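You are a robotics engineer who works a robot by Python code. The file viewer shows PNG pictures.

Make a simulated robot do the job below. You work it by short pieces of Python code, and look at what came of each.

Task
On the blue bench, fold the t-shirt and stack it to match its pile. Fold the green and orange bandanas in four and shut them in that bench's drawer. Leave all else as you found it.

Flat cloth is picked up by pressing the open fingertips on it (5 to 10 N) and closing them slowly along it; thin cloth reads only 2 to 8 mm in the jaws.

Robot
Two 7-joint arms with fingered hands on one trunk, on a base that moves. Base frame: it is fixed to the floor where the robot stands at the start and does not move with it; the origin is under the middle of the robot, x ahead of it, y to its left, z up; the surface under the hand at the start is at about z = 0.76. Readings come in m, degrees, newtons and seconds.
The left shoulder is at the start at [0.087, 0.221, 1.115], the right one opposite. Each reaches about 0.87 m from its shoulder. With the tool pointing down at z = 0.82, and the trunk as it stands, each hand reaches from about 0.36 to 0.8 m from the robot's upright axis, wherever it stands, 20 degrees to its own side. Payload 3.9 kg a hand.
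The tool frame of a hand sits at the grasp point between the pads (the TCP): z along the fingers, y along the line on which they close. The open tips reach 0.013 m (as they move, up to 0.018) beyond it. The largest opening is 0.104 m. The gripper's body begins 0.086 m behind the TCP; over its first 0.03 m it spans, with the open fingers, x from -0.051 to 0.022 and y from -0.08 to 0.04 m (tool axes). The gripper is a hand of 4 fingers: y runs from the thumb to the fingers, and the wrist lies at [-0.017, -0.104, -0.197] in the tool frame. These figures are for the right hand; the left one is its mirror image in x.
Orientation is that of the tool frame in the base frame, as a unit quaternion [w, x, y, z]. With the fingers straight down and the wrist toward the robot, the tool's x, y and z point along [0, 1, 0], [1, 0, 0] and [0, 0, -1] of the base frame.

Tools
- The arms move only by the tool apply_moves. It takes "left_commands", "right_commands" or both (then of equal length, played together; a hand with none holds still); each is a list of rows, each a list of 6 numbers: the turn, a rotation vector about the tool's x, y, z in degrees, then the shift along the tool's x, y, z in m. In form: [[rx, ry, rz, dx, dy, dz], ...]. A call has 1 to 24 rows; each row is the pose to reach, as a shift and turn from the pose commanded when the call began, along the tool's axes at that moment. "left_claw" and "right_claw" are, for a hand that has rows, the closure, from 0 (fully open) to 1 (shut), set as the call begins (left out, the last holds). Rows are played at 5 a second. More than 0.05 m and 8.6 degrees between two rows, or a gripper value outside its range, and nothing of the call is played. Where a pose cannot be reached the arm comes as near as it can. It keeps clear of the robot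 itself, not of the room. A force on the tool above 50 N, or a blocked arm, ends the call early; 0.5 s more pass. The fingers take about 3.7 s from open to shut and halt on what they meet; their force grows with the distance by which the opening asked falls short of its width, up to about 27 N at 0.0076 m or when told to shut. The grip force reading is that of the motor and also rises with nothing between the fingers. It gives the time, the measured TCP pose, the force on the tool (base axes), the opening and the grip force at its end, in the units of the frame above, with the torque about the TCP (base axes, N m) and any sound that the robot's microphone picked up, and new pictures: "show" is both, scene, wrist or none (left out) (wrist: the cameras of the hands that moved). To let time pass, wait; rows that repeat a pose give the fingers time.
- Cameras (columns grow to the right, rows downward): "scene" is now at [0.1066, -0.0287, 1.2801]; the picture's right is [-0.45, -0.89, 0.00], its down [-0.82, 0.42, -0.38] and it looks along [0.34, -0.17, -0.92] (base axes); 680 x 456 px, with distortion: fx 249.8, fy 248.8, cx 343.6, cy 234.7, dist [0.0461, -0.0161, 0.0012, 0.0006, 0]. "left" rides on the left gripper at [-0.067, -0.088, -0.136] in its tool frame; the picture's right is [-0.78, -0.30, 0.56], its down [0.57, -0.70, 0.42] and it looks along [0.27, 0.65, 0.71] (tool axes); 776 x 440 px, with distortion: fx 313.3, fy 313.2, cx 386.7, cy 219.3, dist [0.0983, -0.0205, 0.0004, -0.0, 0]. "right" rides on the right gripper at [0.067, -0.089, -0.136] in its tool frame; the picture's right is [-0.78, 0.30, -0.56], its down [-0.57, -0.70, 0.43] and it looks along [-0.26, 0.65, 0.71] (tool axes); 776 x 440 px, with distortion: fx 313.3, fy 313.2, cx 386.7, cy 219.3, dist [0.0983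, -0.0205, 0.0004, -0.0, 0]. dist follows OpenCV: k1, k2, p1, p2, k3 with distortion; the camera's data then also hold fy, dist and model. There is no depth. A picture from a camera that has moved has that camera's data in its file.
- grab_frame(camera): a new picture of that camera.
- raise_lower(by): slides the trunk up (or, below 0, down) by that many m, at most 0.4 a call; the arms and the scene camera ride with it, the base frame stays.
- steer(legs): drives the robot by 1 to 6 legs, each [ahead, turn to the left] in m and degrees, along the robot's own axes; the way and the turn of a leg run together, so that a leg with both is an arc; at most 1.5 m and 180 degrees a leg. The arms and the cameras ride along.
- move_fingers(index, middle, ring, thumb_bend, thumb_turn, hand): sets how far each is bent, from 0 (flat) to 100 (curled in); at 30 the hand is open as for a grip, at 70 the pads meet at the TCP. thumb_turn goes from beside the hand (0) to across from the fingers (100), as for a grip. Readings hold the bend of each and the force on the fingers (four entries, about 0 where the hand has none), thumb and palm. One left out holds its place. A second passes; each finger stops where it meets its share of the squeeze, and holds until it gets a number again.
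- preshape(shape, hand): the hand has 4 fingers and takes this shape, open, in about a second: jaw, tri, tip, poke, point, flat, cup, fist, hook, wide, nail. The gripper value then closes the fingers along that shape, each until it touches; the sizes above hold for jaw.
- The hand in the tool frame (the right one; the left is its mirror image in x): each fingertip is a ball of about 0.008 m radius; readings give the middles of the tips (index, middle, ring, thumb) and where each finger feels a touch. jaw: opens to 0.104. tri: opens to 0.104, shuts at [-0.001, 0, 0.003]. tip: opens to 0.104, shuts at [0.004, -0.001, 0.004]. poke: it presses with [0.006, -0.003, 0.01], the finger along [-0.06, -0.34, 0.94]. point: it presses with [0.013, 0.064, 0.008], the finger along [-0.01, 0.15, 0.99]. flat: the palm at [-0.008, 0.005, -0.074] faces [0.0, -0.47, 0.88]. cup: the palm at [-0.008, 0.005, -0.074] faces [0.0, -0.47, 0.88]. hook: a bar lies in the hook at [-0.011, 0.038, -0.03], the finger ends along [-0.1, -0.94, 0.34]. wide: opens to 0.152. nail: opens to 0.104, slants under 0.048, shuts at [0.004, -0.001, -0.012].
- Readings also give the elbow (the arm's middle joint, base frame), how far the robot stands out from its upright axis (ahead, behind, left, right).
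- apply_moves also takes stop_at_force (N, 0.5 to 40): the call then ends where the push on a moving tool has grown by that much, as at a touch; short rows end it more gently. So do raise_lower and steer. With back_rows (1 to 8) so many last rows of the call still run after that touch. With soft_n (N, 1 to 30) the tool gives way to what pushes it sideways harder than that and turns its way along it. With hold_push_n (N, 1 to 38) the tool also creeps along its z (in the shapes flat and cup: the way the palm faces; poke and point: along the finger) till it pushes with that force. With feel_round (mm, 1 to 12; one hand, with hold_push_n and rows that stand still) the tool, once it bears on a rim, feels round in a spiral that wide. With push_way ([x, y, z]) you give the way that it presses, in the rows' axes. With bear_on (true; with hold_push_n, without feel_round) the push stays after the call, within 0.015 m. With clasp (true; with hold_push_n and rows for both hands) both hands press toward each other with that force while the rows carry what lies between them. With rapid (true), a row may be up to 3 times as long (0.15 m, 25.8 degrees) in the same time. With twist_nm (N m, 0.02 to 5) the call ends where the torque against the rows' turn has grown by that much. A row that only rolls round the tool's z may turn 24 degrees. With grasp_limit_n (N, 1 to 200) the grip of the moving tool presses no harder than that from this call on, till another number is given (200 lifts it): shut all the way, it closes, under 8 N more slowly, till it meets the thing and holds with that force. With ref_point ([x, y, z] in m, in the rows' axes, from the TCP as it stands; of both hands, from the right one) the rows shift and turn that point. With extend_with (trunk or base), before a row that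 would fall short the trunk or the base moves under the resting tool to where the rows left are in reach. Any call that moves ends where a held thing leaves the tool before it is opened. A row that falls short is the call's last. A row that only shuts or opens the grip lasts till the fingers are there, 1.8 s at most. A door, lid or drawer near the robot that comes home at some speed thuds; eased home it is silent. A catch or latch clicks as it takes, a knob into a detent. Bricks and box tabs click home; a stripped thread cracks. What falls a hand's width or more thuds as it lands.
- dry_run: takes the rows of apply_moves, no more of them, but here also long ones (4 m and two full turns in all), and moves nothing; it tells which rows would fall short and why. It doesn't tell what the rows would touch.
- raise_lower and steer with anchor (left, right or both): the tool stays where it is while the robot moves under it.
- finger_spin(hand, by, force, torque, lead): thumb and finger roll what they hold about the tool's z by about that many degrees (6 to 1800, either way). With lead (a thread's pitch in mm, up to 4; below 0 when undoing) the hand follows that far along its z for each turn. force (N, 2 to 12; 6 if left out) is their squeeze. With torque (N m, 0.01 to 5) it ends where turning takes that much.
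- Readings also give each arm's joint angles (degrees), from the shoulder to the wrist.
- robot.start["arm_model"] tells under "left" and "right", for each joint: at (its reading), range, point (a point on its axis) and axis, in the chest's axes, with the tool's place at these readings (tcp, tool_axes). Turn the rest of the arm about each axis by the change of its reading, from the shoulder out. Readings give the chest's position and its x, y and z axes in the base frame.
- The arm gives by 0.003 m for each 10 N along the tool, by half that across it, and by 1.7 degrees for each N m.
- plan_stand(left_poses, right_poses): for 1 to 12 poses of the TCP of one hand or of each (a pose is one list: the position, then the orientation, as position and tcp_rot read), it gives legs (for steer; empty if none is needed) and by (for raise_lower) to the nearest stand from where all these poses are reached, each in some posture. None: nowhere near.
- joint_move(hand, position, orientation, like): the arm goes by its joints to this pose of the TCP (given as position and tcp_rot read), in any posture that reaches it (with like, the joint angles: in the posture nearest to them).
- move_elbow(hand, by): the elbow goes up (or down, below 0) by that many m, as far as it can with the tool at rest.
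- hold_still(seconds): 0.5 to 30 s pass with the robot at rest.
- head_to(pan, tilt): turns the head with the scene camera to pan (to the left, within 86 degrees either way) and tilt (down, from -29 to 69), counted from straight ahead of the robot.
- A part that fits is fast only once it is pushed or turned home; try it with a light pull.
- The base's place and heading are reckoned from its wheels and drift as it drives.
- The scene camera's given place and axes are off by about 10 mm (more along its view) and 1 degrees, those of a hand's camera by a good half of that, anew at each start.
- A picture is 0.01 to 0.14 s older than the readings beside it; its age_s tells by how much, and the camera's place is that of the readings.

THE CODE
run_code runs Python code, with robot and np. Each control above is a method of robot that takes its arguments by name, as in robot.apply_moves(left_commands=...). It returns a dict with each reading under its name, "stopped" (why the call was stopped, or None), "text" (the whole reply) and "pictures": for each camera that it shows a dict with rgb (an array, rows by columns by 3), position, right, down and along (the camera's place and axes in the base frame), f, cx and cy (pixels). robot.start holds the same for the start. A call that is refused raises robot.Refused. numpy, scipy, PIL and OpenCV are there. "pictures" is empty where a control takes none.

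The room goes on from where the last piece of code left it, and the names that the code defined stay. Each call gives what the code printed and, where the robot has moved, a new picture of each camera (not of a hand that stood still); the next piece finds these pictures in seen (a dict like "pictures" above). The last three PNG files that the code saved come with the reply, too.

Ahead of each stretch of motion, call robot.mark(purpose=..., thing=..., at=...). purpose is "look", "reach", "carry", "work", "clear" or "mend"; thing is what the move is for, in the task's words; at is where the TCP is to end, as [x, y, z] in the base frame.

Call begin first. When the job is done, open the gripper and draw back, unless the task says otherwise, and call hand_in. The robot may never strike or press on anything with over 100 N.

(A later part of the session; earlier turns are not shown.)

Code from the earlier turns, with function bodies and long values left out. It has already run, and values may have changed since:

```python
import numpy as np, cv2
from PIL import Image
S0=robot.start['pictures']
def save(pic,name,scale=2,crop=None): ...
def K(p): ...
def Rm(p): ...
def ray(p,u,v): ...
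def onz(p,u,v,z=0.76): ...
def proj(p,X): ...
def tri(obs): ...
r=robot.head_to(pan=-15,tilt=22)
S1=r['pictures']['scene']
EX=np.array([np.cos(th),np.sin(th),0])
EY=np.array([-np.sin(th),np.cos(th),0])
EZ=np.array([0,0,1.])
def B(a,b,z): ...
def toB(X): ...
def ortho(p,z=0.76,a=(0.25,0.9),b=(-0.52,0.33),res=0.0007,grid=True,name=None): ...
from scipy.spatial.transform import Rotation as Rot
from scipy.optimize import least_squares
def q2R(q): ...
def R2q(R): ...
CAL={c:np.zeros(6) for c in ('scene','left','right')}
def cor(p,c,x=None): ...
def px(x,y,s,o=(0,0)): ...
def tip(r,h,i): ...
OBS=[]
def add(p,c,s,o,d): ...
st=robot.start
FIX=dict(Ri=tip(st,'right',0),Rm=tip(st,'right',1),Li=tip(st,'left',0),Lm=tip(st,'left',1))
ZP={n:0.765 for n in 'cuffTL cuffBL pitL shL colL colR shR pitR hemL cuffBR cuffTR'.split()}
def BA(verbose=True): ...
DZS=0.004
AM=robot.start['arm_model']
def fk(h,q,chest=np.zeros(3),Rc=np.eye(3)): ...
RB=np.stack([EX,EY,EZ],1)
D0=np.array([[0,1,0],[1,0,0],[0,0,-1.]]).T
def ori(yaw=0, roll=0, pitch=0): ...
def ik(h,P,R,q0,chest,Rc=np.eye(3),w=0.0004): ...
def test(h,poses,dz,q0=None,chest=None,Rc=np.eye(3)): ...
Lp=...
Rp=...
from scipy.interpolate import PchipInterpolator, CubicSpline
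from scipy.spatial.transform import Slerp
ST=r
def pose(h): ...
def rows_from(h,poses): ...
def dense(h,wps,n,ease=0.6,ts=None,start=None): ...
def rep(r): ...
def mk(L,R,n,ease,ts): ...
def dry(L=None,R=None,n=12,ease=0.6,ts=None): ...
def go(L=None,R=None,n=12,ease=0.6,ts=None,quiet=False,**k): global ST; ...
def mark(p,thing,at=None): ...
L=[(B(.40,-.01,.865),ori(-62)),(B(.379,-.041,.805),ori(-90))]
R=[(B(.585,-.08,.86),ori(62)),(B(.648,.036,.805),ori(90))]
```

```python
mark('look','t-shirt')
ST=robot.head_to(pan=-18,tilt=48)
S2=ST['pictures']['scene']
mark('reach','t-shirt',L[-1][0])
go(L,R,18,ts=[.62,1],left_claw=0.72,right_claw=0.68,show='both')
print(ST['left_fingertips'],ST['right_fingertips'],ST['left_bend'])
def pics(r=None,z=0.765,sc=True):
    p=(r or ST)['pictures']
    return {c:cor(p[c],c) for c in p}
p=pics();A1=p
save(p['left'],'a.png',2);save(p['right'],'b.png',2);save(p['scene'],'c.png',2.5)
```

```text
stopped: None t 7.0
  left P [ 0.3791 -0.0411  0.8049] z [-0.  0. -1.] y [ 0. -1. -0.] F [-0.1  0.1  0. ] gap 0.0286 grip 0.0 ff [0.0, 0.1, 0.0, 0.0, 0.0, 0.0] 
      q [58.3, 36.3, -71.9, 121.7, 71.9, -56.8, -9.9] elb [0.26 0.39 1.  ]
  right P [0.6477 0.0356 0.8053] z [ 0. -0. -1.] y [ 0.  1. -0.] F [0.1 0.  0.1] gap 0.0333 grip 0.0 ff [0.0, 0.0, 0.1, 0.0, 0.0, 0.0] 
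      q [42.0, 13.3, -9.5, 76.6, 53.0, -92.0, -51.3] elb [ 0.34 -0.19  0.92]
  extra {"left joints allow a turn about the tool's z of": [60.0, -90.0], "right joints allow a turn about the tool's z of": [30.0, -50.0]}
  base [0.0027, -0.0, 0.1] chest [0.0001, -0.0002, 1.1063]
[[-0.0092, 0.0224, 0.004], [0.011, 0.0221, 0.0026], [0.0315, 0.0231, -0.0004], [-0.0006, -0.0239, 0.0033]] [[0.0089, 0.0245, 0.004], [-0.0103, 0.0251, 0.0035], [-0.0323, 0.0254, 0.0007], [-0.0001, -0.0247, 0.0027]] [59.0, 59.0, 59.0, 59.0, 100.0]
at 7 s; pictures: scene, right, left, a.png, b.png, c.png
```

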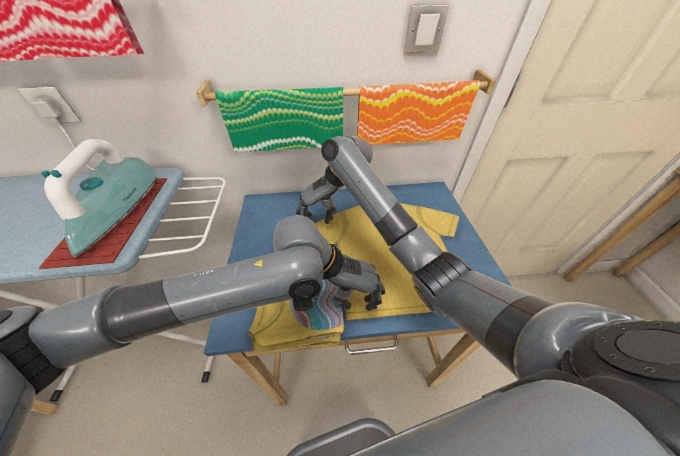

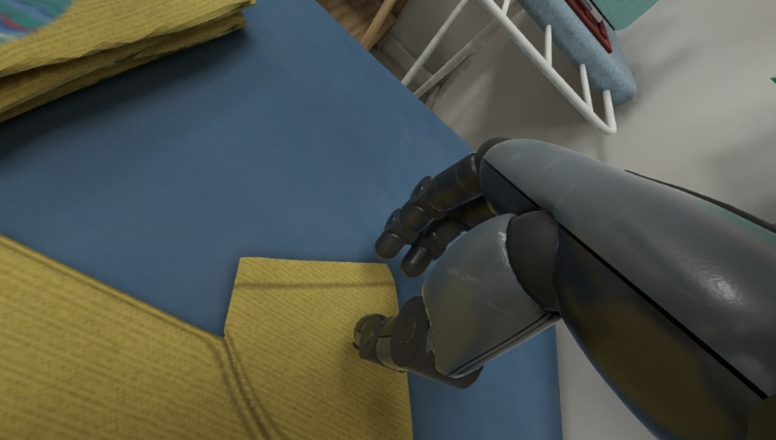

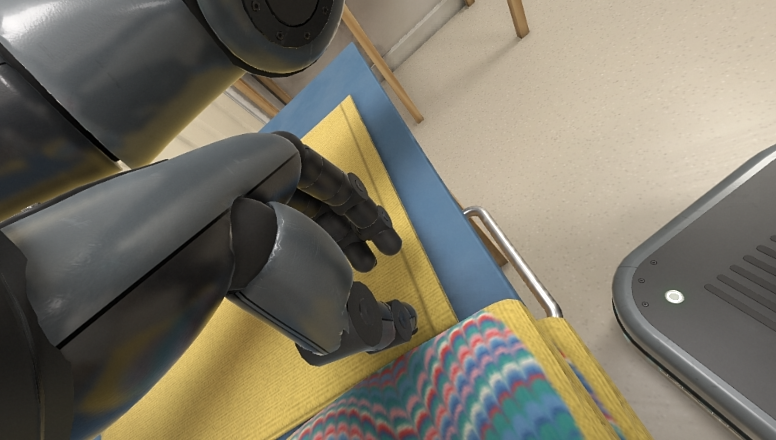

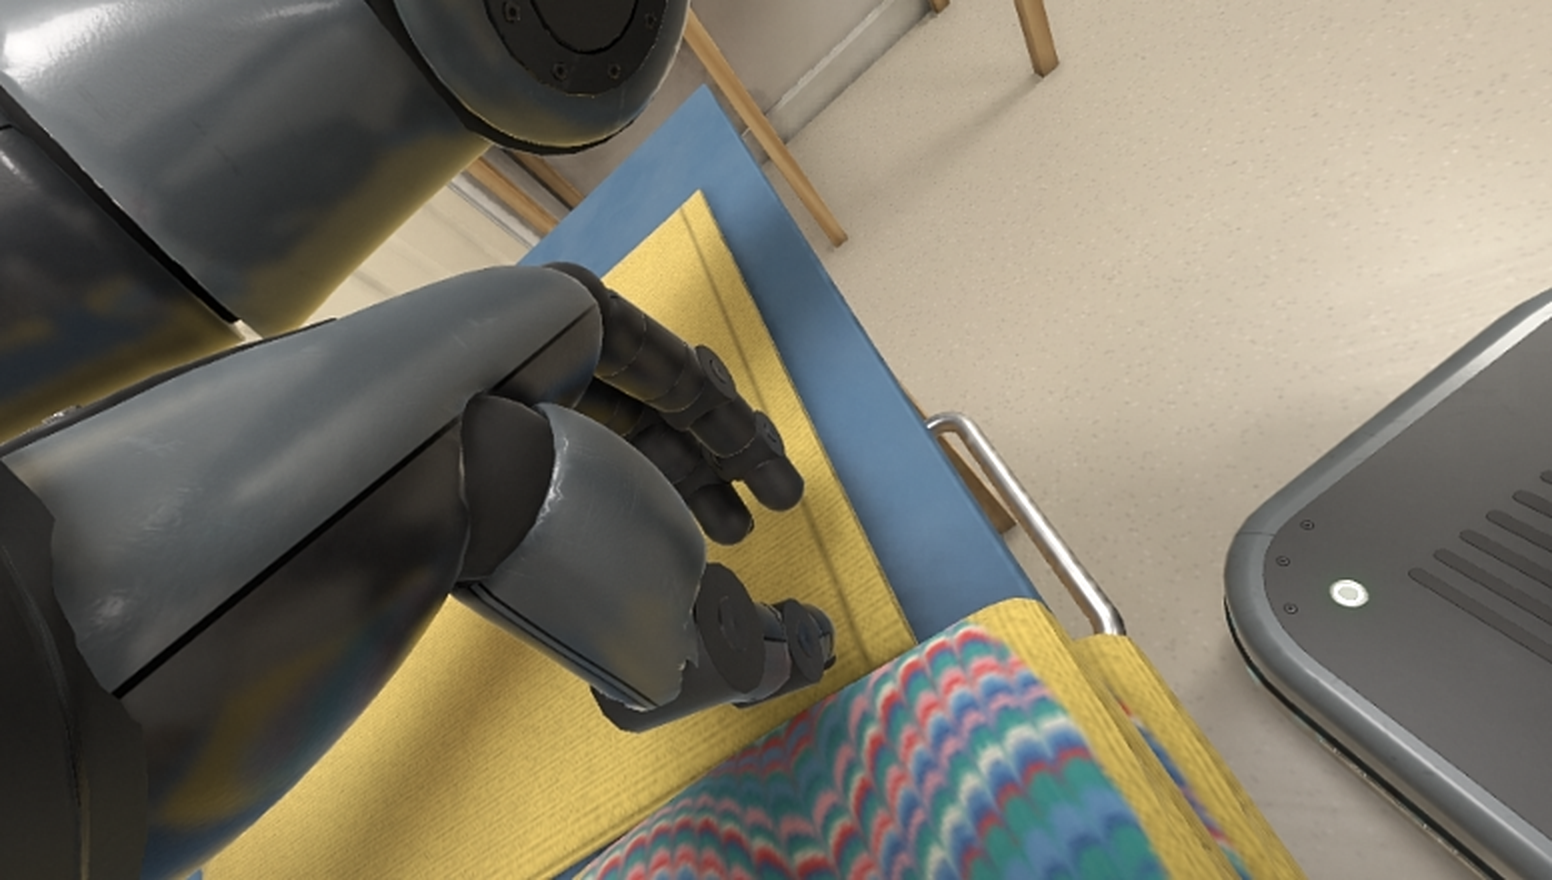

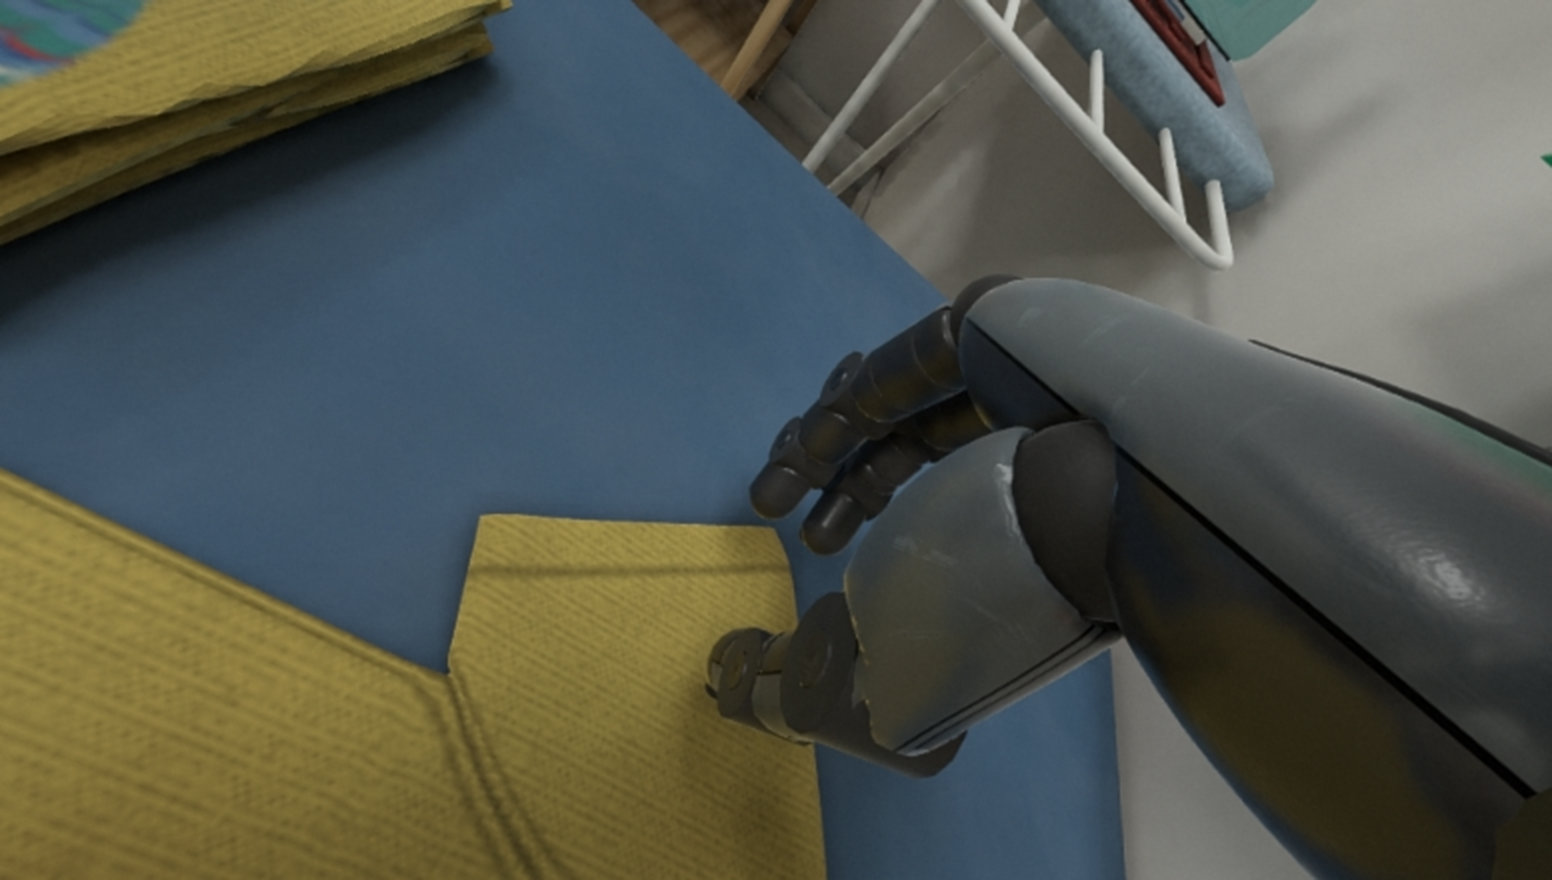

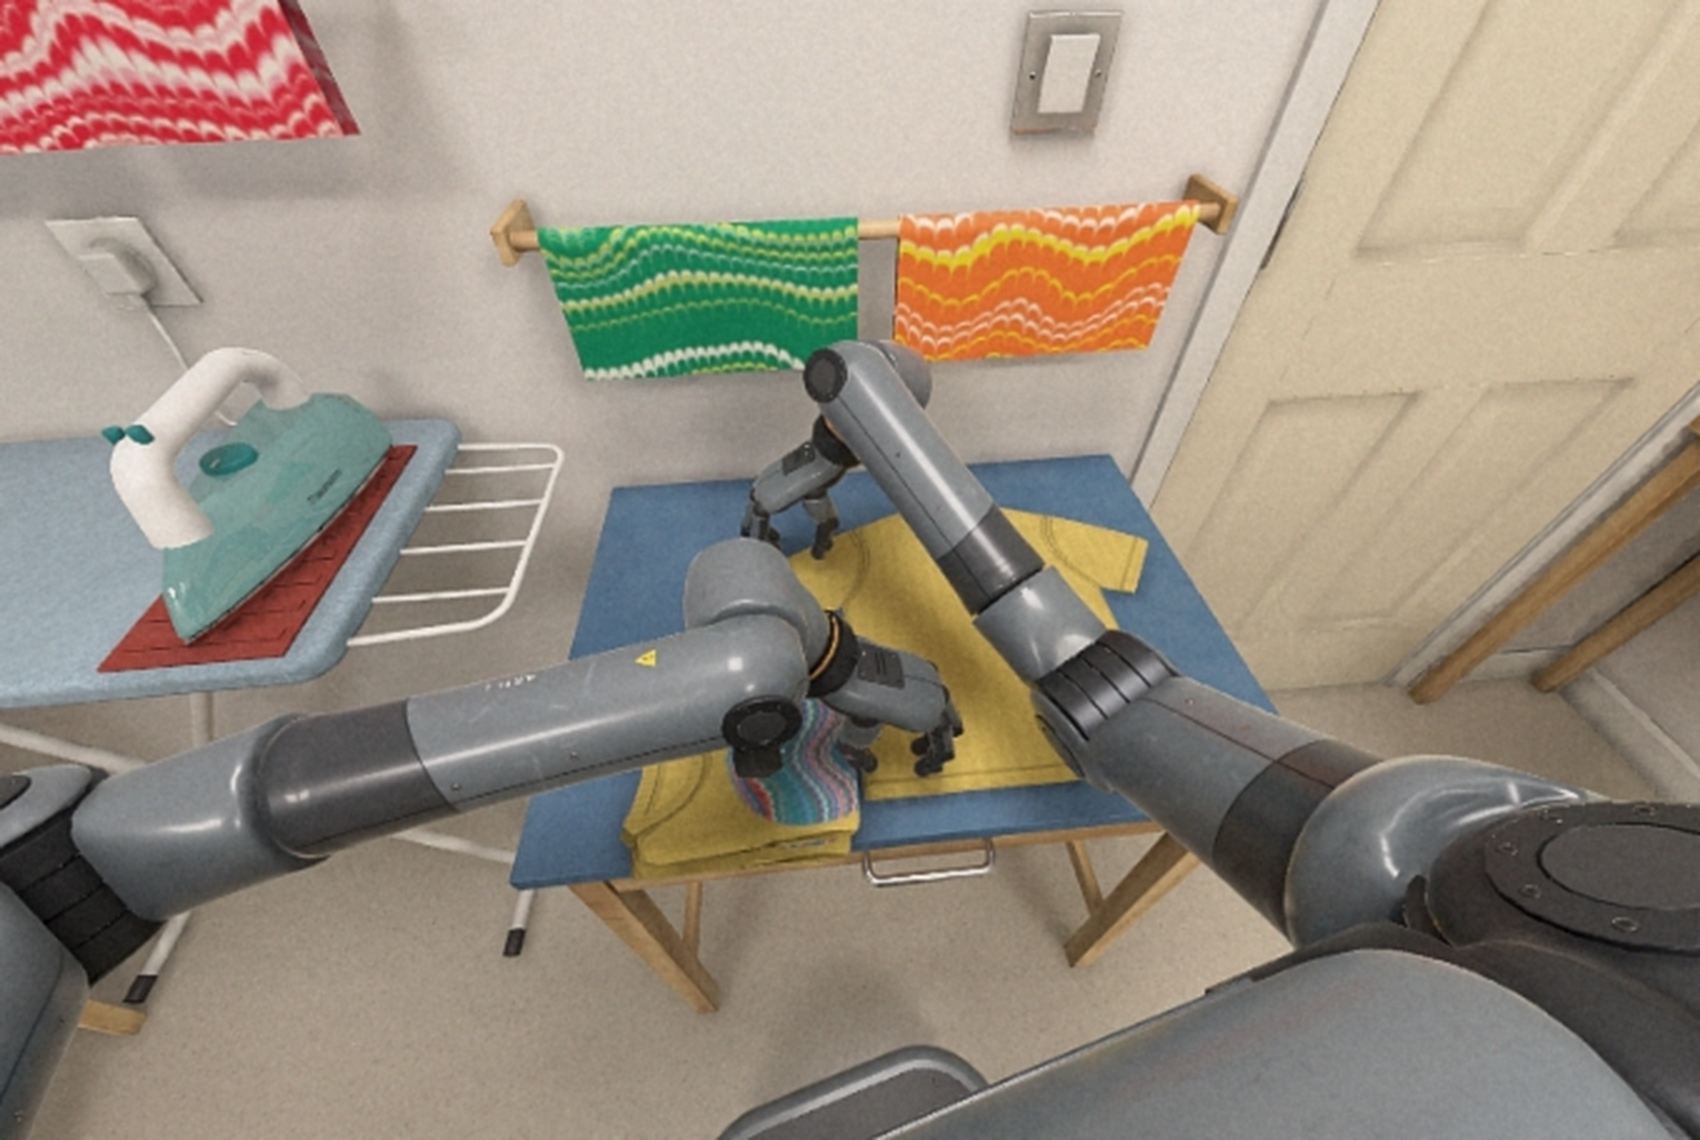

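```python
def otips(p,name,z=0.765,a=(0.3,0.8),b=(-0.35,0.25),res=0.0005,pts=()):
    im=ortho(p,z,a,b,res)
    for h in ('left','right'):
        for i in range(4):
            t=toB(tip(ST,h,i));cv2.circle(im,(int((b[1]-t[1])/res),int((a[1]-t[0])/res)),int(.008/res),(255,0,0) if i<3 else (255,0,255),1)
    for t in pts: cv2.drawMarker(im,(int((b[1]-t[1])/res),int((a[1]-t[0])/res)),(0,255,255),0,14,1)
    Image.fromarray(im).save(name)
otips(p['left'],'a.png',a=(.3,.55),b=(-.35,.1),res=.0004)
otips(p['right'],'b.png',a=(.45,.8),b=(-.1,.3),res=.0004)
S0c={c:cor(S0[c],c) for c in S0}
X,e=tri([(p['left'],*px(1030,598,2)),(S0c['scene'],*px(948,590,8,(205,155)))]);print('pile near right top',toB(X),e)
X,e=tri([(p['right'],*px(508,5,2)),(S0c['scene'],*px(245,250,8,(205,155)))]);print('pile far left top',toB(X),e)
X,e=tri([(S0c['left'],*px(1538,736,2.5)),(S0c['scene'],*px(815,148,8,(205,155)))]);print('pile far right top',toB(X),e)
X,e=tri([(S0c['left'],*px(901,1050,2.5)),(S0c['scene'],*px(175,388,8,(205,155)))]);print('pile collar far',toB(X),e)
X,e=tri([(p['left'],*px(958,420,2)),(S0c['scene'],*px(1355,662,8,(205,155)))]);print('handle right',toB(X),e)
X,e=tri([(p['right'],*px(1226,265,2)),(S0c['scene'],*px(455,238,3))]);print('rack far',toB(X),e)
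```

```text
pile near right top [ 0.3271 -0.0036  0.7905] [0.003270849064121701, 0.003270849064121694]
pile far left top [0.4856 0.1654 0.7955] [0.0005454174279760449, 0.0005454174279759964]
pile far right top [ 0.4774 -0.0001  0.7959] [0.0005241879406593071, 0.0005241879406593768]
pile collar far [0.4411 0.1873 0.8012] [0.0013052397265700514, 0.001305239726570026]
handle right [ 0.3183 -0.1296  0.6797] [0.0024445930347731784, 0.002444593034773243]
rack far [0.795  0.3056 0.8644] [0.003037714293553512, 0.003037714293553434]
at 7 s; pictures: a.png, b.png
```

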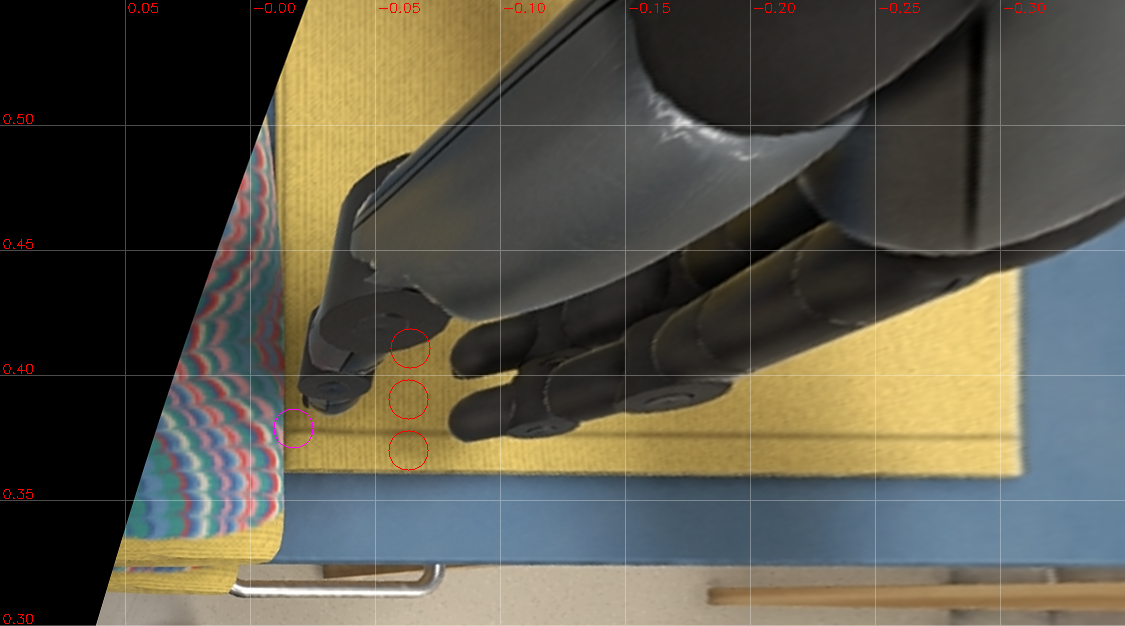

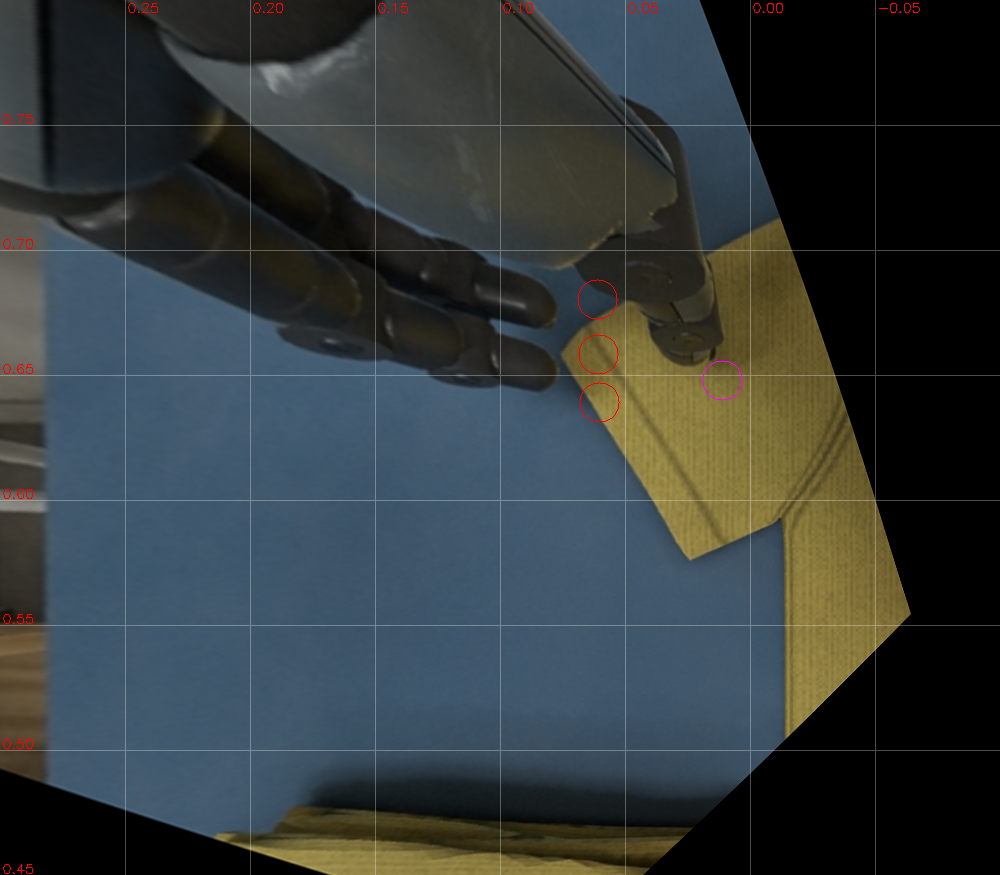

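```python
L=[(B(.379,-.045,.776),ori(-90)),(B(.379,-.062,.805),ori(-90,8)),(B(.379,-.095,.812),ori(-90,22)),(B(.379,-.125,.80),ori(-90,34)),(B(.379,-.138,.784),ori(-90,40))]
R=[(B(.648,.028,.776),ori(90)),(B(.648,-.01,.835),ori(90,6)),(B(.648,-.09,.872),ori(90,16)),(B(.648,-.17,.835),ori(90,26)),(B(.648,-.212,.786),ori(90,30))]
d=dry(L,R,24,ease=0,ts=[.125,.33,.55,.8,1])
print({k:v for k,v in d.items() if k not in('text','pictures')})
```

```text
every row is in reach
left fingertips at the last pose, as now bent (base frame): [[0.331, -0.225, 0.767], [0.35, -0.23, 0.768], [0.37, -0.236, 0.771], [0.347, -0.193, 0.797]]
right fingertips at the last pose, as now bent (base frame): [[0.587, -0.315, 0.794], [0.607, -0.319, 0.794], [0.627, -0.324, 0.797], [0.587, -0.359, 0.77]]
{'stopped': None, 'every row is in reach': '', 'left fingertips at the last pose, as now bent (base frame)': [[0.331, -0.225, 0.767], [0.35, -0.23, 0.768], [0.37, -0.236, 0.771], [0.347, -0.193, 0.797]], 'right fingertips at the last pose, as now bent (base frame)': [[0.587, -0.315, 0.794], [0.607, -0.319, 0.794], [0.627, -0.324, 0.797], [0.587, -0.359, 0.77]]}
at 7 s; pictures: scene
```

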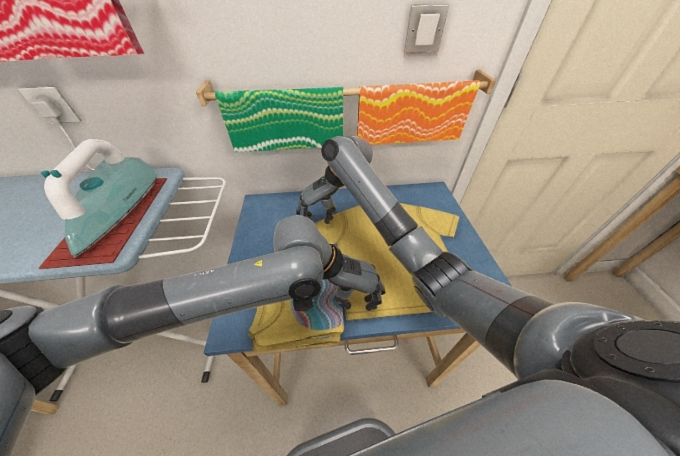

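```python
mark('reach','t-shirt',B(.379,-.039,.776))
go([(B(.379,-.039,.781),ori(-90))],[(B(.648,.040,.781),ori(90))],4,quiet=True)
def still(n,hands=('left','right'),shift=None,**k):
    global ST
    kw={}
    for h in hands:
        P,R=pose(h);s=np.zeros(3) if not shift or h not in shift else np.array(shift[h])
        m=k.pop('_m',None) or n;k['_m']=m
        kw[h+'_commands']=rows_from(h,[(P+s*min(1,(i+1)/m),R) for i in range(n)])
    k.pop('_m',None)
    ST=robot.apply_moves(**kw,**k);rep(ST);return ST
still(5,hold_push_n=6,show='both')
```

```text
stopped: None t 9.6
  left P [ 0.3787 -0.0394  0.7755] z [ 0.01  0.   -1.  ] y [ 0. -1. -0.] F [-0.4  0.   2.8] gap 0.0291 grip 0.0 ff [0.0, 0.0, 0.1, 0.1, 0.3, 0.0] 
      q [55.9, 35.7, -74.4, 119.8, 68.7, -54.3, -11.7] elb [0.25 0.39 0.99]
  right P [0.6485 0.0412 0.7761] z [-0.    0.01 -1.  ] y [0.   1.   0.01] F [-0.6 -0.2  6. ] gap 0.0336 grip 0.0 ff [0.0, 0.0, 0.0, 0.0, 0.0, 0.1] 
      q [41.3, 12.4, -10.5, 72.7, 52.9, -88.2, -53.9] elb [ 0.34 -0.19  0.91]
  extra {'left_mean force': [-0.21, -0.49, 1.51], 'left_touch': [None, None, None, [-0.0007, -0.0418, -0.0137]], 'right_mean force': [-0.42, 0.09, 3.1], "left joints allow a turn about the tool's z of": [60.0, -100.0], "right joints allow a turn about the tool's z of": [40.0, -40.0]}
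  base [0.0027, -0.0, 0.1] chest [-0.0009, 0.0001, 1.1063]
at 10 s; pictures: scene, right, left
```

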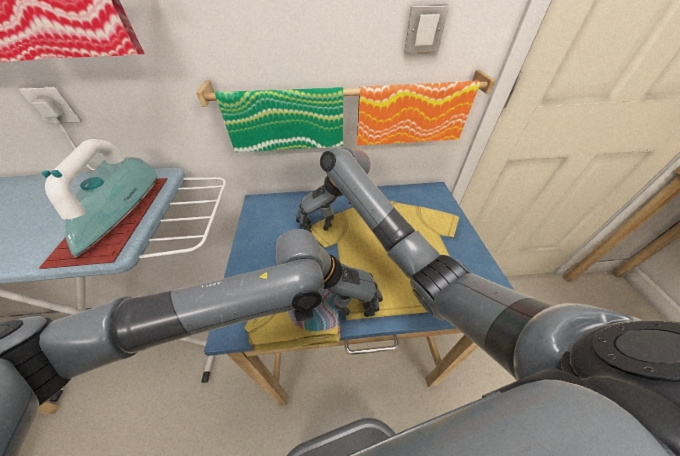

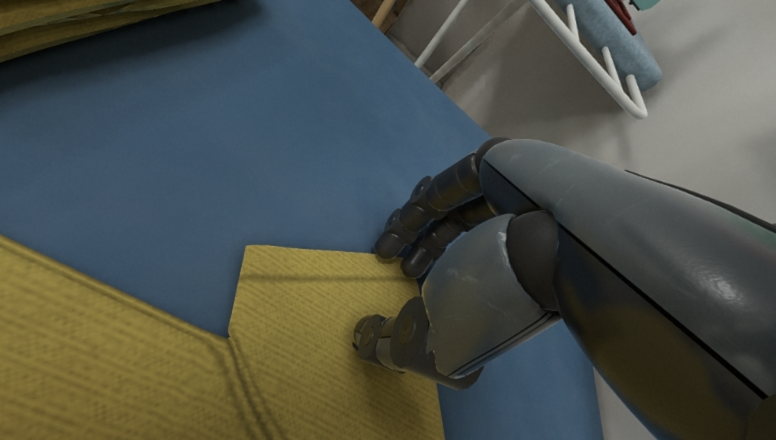

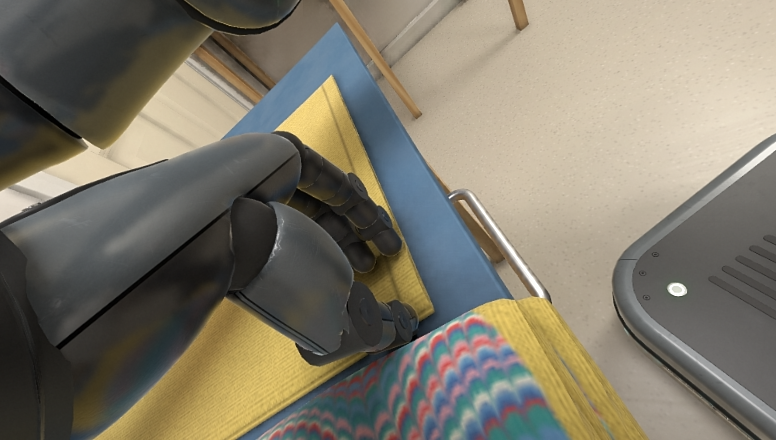

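```python
mark('work','t-shirt',B(.379,-.05,.776))
still(2,hold_push_n=6)
still(8,shift=dict(left=-0.011*EY,right=-0.013*EY),_m=6,hold_push_n=6,left_claw=1.0,right_claw=1.0,show='both')
print(ST['left_fingertips'],ST['right_fingertips'])
p=pics()
save(p['left'],'a.png',4,(280,150,560,400));save(p['right'],'b.png',4,(200,180,480,420))
```

```text
stopped: None t 10.6
  left P [ 0.3782 -0.039   0.7751] z [ 0.   -0.01 -1.  ] y [ 0.   -1.    0.01] F [0.2 0.  4.8] gap 0.0302 grip 0.1 ff [0.0, 0.0, 0.0, 0.0, 0.2, 0.0] 
      q [55.6, 35.9, -74.4, 119.9, 68.7, -54.0, -11.9] elb [0.25 0.39 0.99]
  right P [0.6482 0.041  0.7762] z [ 0.    0.01 -1.  ] y [0.   1.   0.01] F [0.1 0.  5.6] gap 0.0333 grip 0.0 ff [0.0, 0.1, 0.1, 0.0, 0.0, 0.0] 
      q [41.2, 12.4, -10.4, 73.0, 52.9, -88.3, -53.8] elb [ 0.34 -0.19  0.91]
  extra {'left_mean force': [-0.4, 0.2, 4.34], 'right_mean force': [-0.08, 0.23, 5.8], "left joints allow a turn about the tool's z of": [60.0, -100.0], "right joints allow a turn about the tool's z of": [40.0, -40.0]}
  base [0.0027, -0.0, 0.1] chest [-0.0008, 0.0001, 1.1062]
stopped: None t 12.7
  left P [ 0.3783 -0.0513  0.7758] z [ 0.01 -0.01 -1.  ] y [ 0.   -1.    0.01] F [-0.  -0.8  6.3] gap 0.0 grip 26.7 ff [0.0, 0.1, 0.1, 0.0, 0.0, 0.0] 
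      q [56.2, 33.7, -74.8, 118.7, 67.8, -54.2, -10.7] elb [0.26 0.38 0.99]
  right P [0.6477 0.0288 0.7765] z [-0.    0.01 -1.  ] y [0.   1.   0.01] F [-0.3  0.6  6.5] gap 0.0 grip 27.4 ff [0.1, 0.0, 0.0, 0.0, 0.0, 0.0] 
      q [40.3, 13.4, -9.7, 74.0, 53.5, -89.1, -54.5] elb [ 0.34 -0.19  0.91]
  extra {'left_mean force': [-0.21, -0.92, 6.53], 'right_mean force': [-0.37, 0.75, 6.88], "left joints allow a turn about the tool's z of": [60.0, -90.0], "right joints allow a turn about the tool's z of": [40.0, -40.0]}
  base [0.0027, -0.0, 0.1] chest [-0.0014, -0.0, 1.1062]
[[-0.0073, 0.0032, 0.0049], [0.011, 0.0033, 0.0055], [0.0291, 0.0006, 0.0005], [0.0019, -0.0104, 0.0032]] [[0.0068, 0.0035, 0.0036], [-0.0111, 0.0019, 0.0045], [-0.0292, 0.0011, 0.0007], [-0.0019, -0.0104, 0.0022]]
at 13 s; pictures: scene, right, left, a.png, b.png
```

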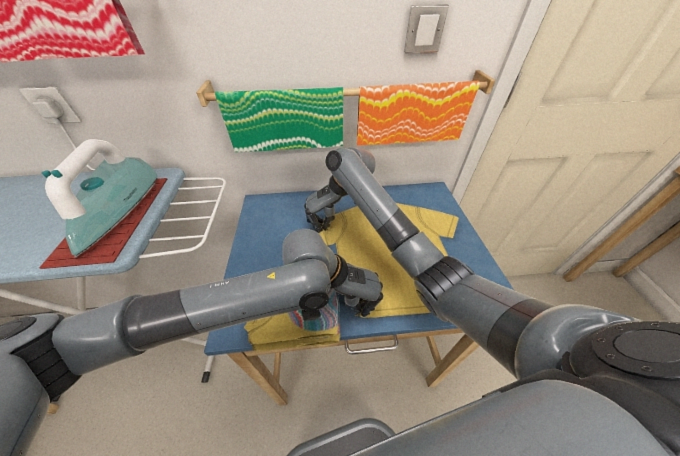

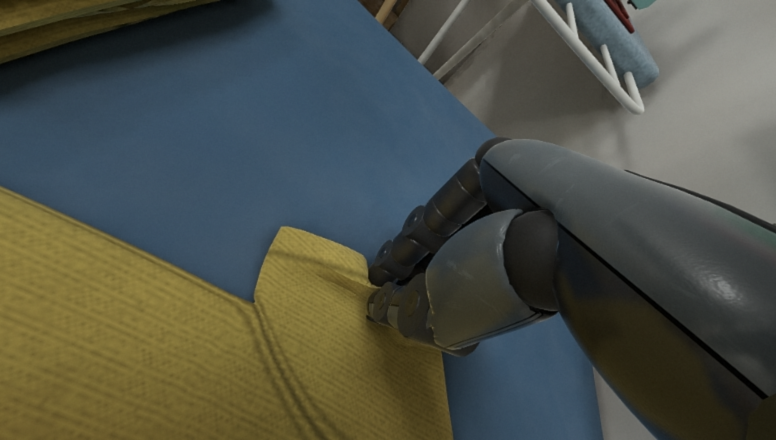

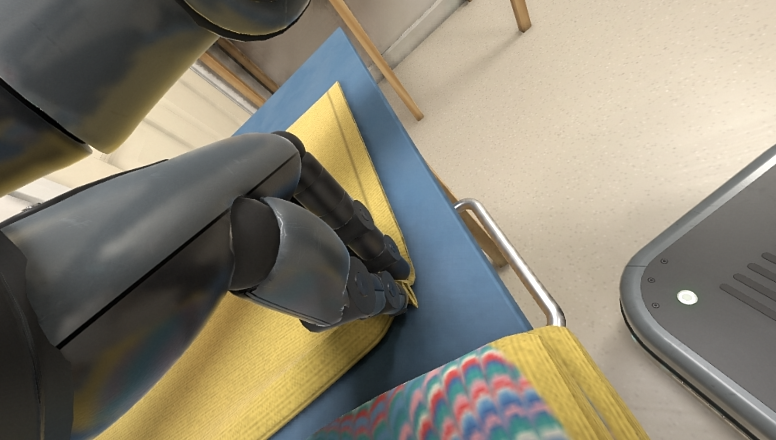

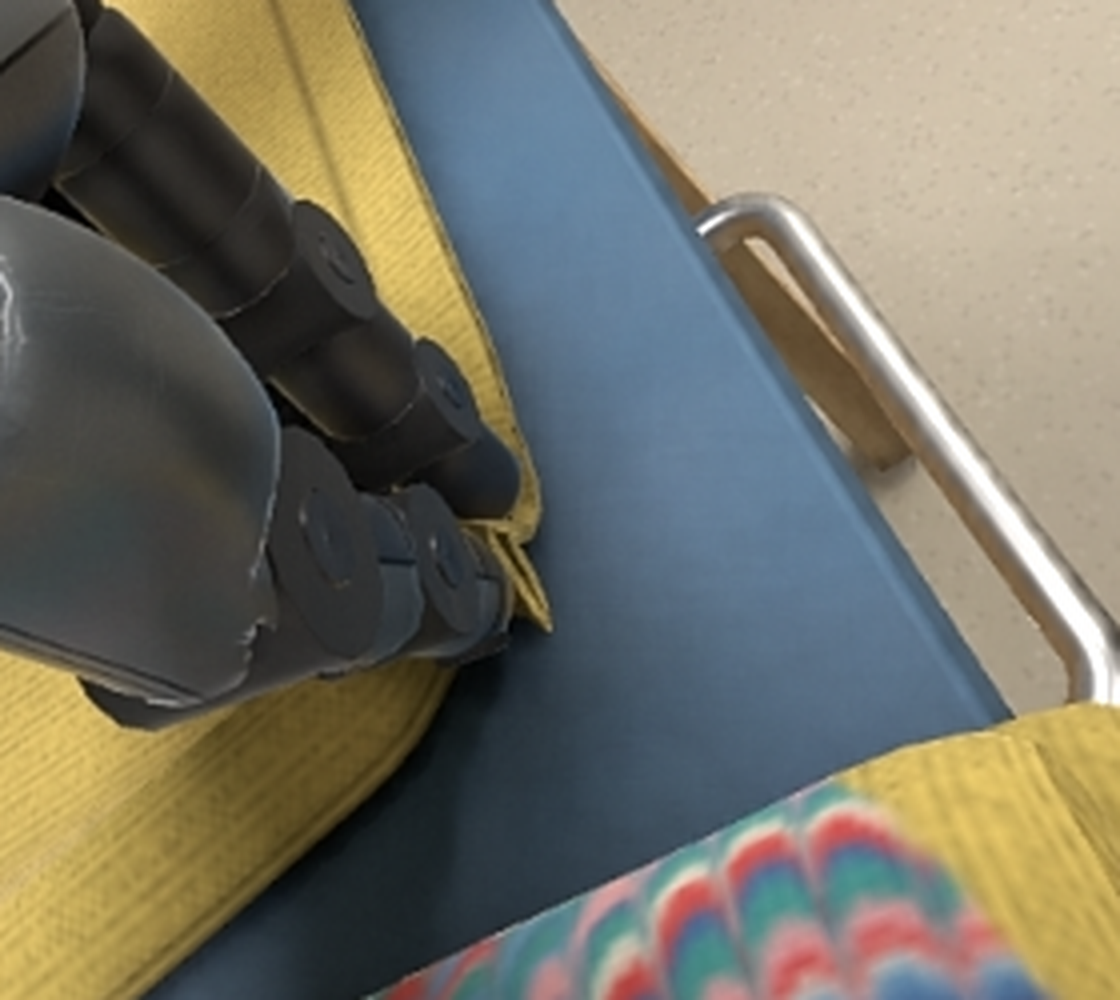

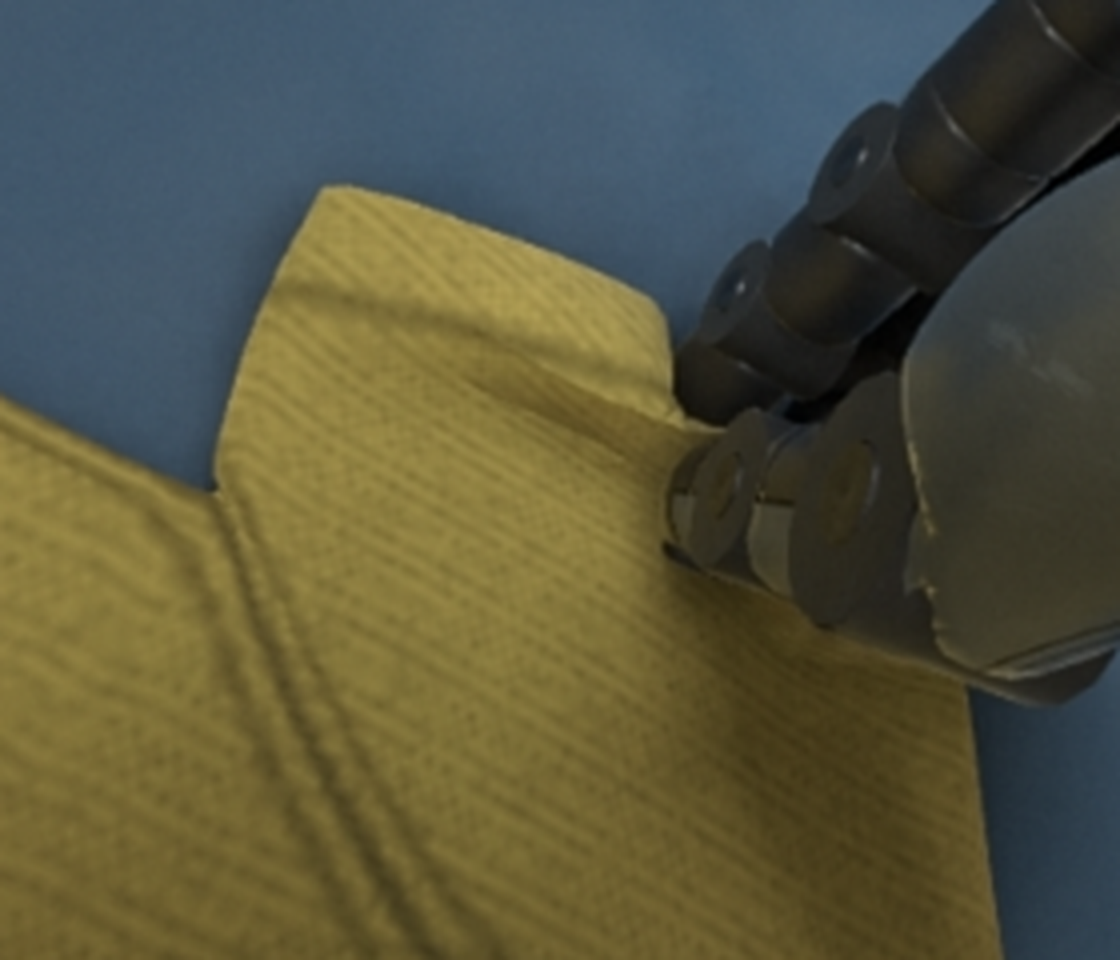

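```python
L=[(B(.379,-.060,.797),ori(-90,8)),(B(.379,-.090,.812),ori(-90,22))]
R=[(B(.648,-.012,.832),ori(90,6)),(B(.648,-.088,.872),ori(90,16))]
mark('work','t-shirt',R[-1][0])
go(L,R,9,ts=[.5,1],ease=.4,show='both')
p=pics();save(p['scene'],'c.png',4,(200,150,520,380))
```

```text
stopped: None t 15.2
  left P [ 0.3794 -0.0893  0.8085] z [ 0.    0.38 -0.93] y [-0.   -0.93 -0.38] F [-1.1  0.5  0.2] gap 0.0 grip 27.3 ff [0.0, 0.0, 0.1, 0.1, 0.1, 0.0] 
      q [73.1, 15.7, -77.1, 106.7, 72.3, -75.6, 1.8] elb [0.32 0.28 1.04]
  right P [ 0.6486 -0.0887  0.8684] z [-0.    0.27 -0.96] y [0.   0.96 0.27] F [0.2 0.4 0.2] gap 0.0 grip 27.0 ff [0.0, 0.0, 0.0, 0.0, 0.1, 0.0] 
      q [35.8, 22.7, 10.0, 83.9, 71.6, -101.9, -58.3] elb [ 0.33 -0.25  0.91]
  extra {"left joints allow a turn about the tool's z of": [70.0, -70.0], "right joints allow a turn about the tool's z of": [70.0, -120.0]}
  base [0.0027, -0.0, 0.1] chest [0.0001, -0.0004, 1.1063]
at 15 s; pictures: scene, right, left, c.png
```

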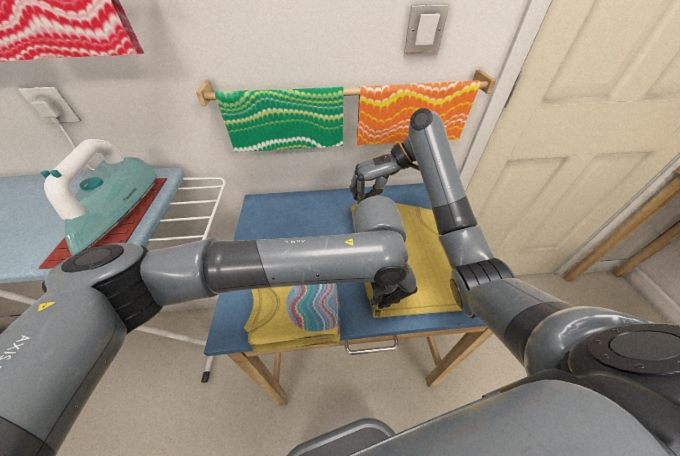

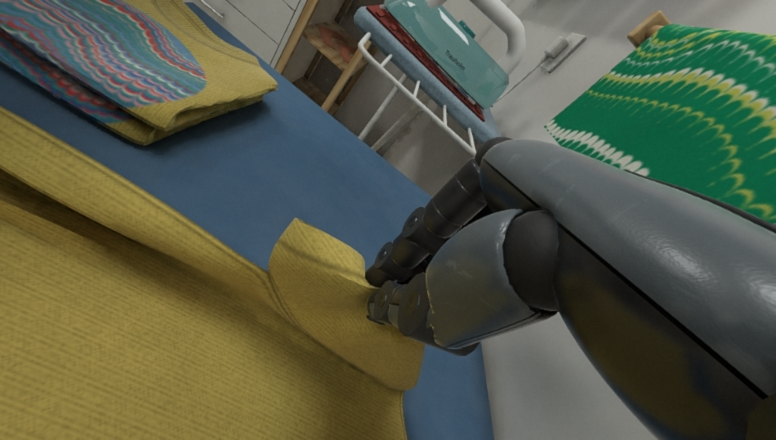

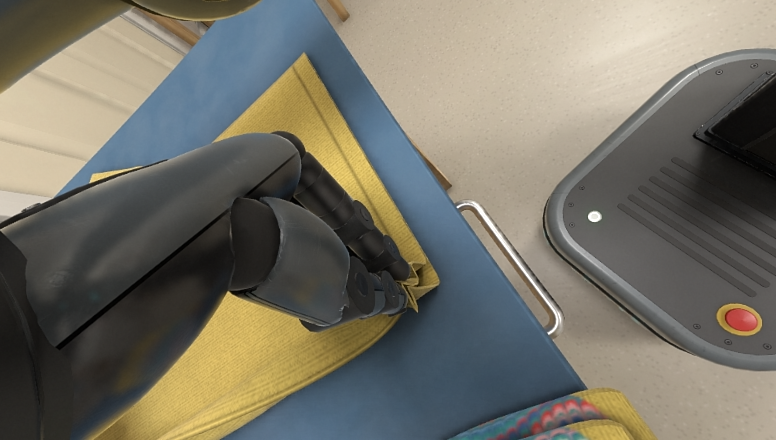

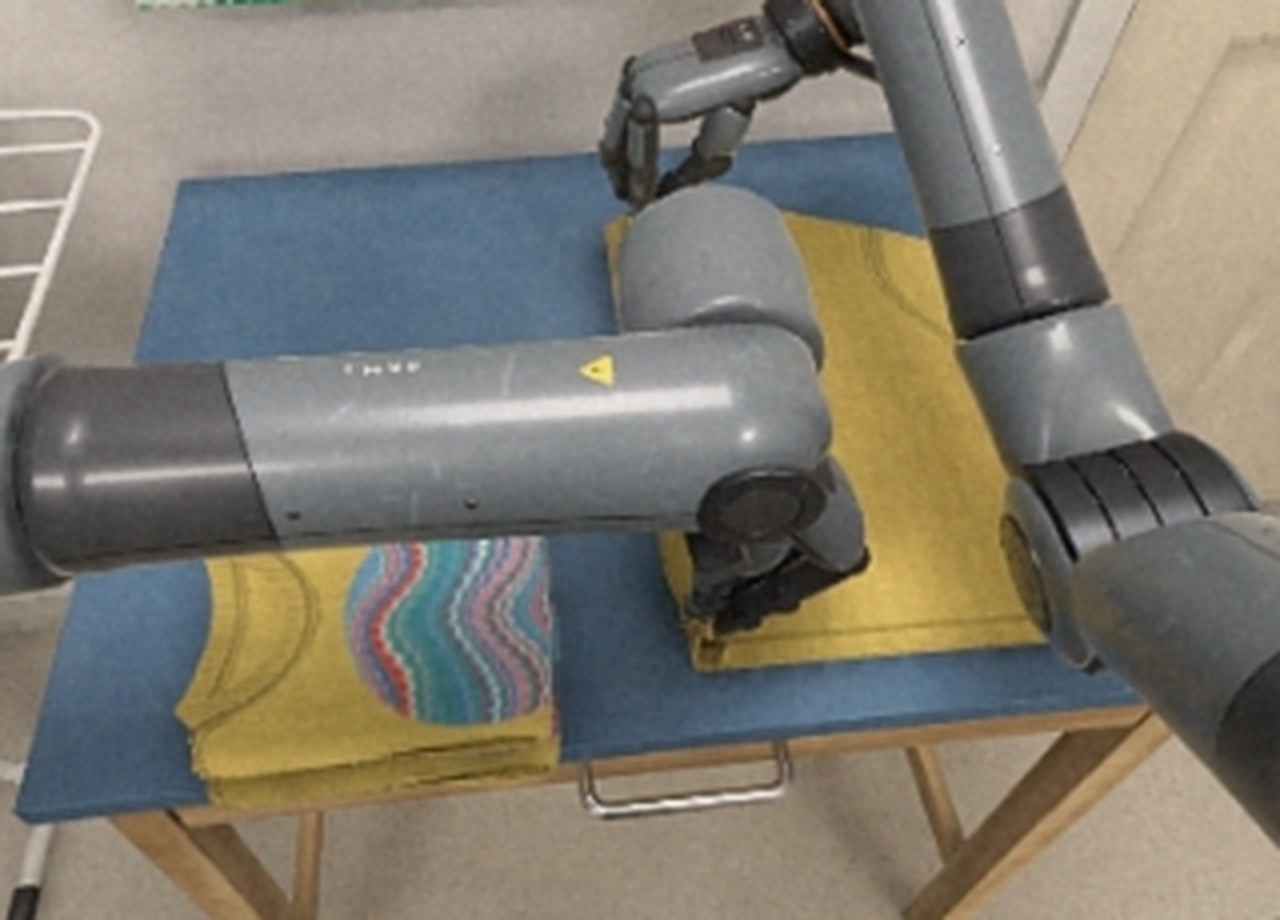

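```python
save(p['right'],'a.png',3.2,(0,0,500,440));save(p['left'],'b.png',3.2,(100,100,560,440))
for uv in [(437,287),(306,53)]: print(toB(onz(p['left'],*uv,0.765)))
```

```text
[ 0.3661 -0.0726  0.765 ]
[ 0.3567 -0.3032  0.765 ]
at 15 s; pictures: a.png, b.png
```

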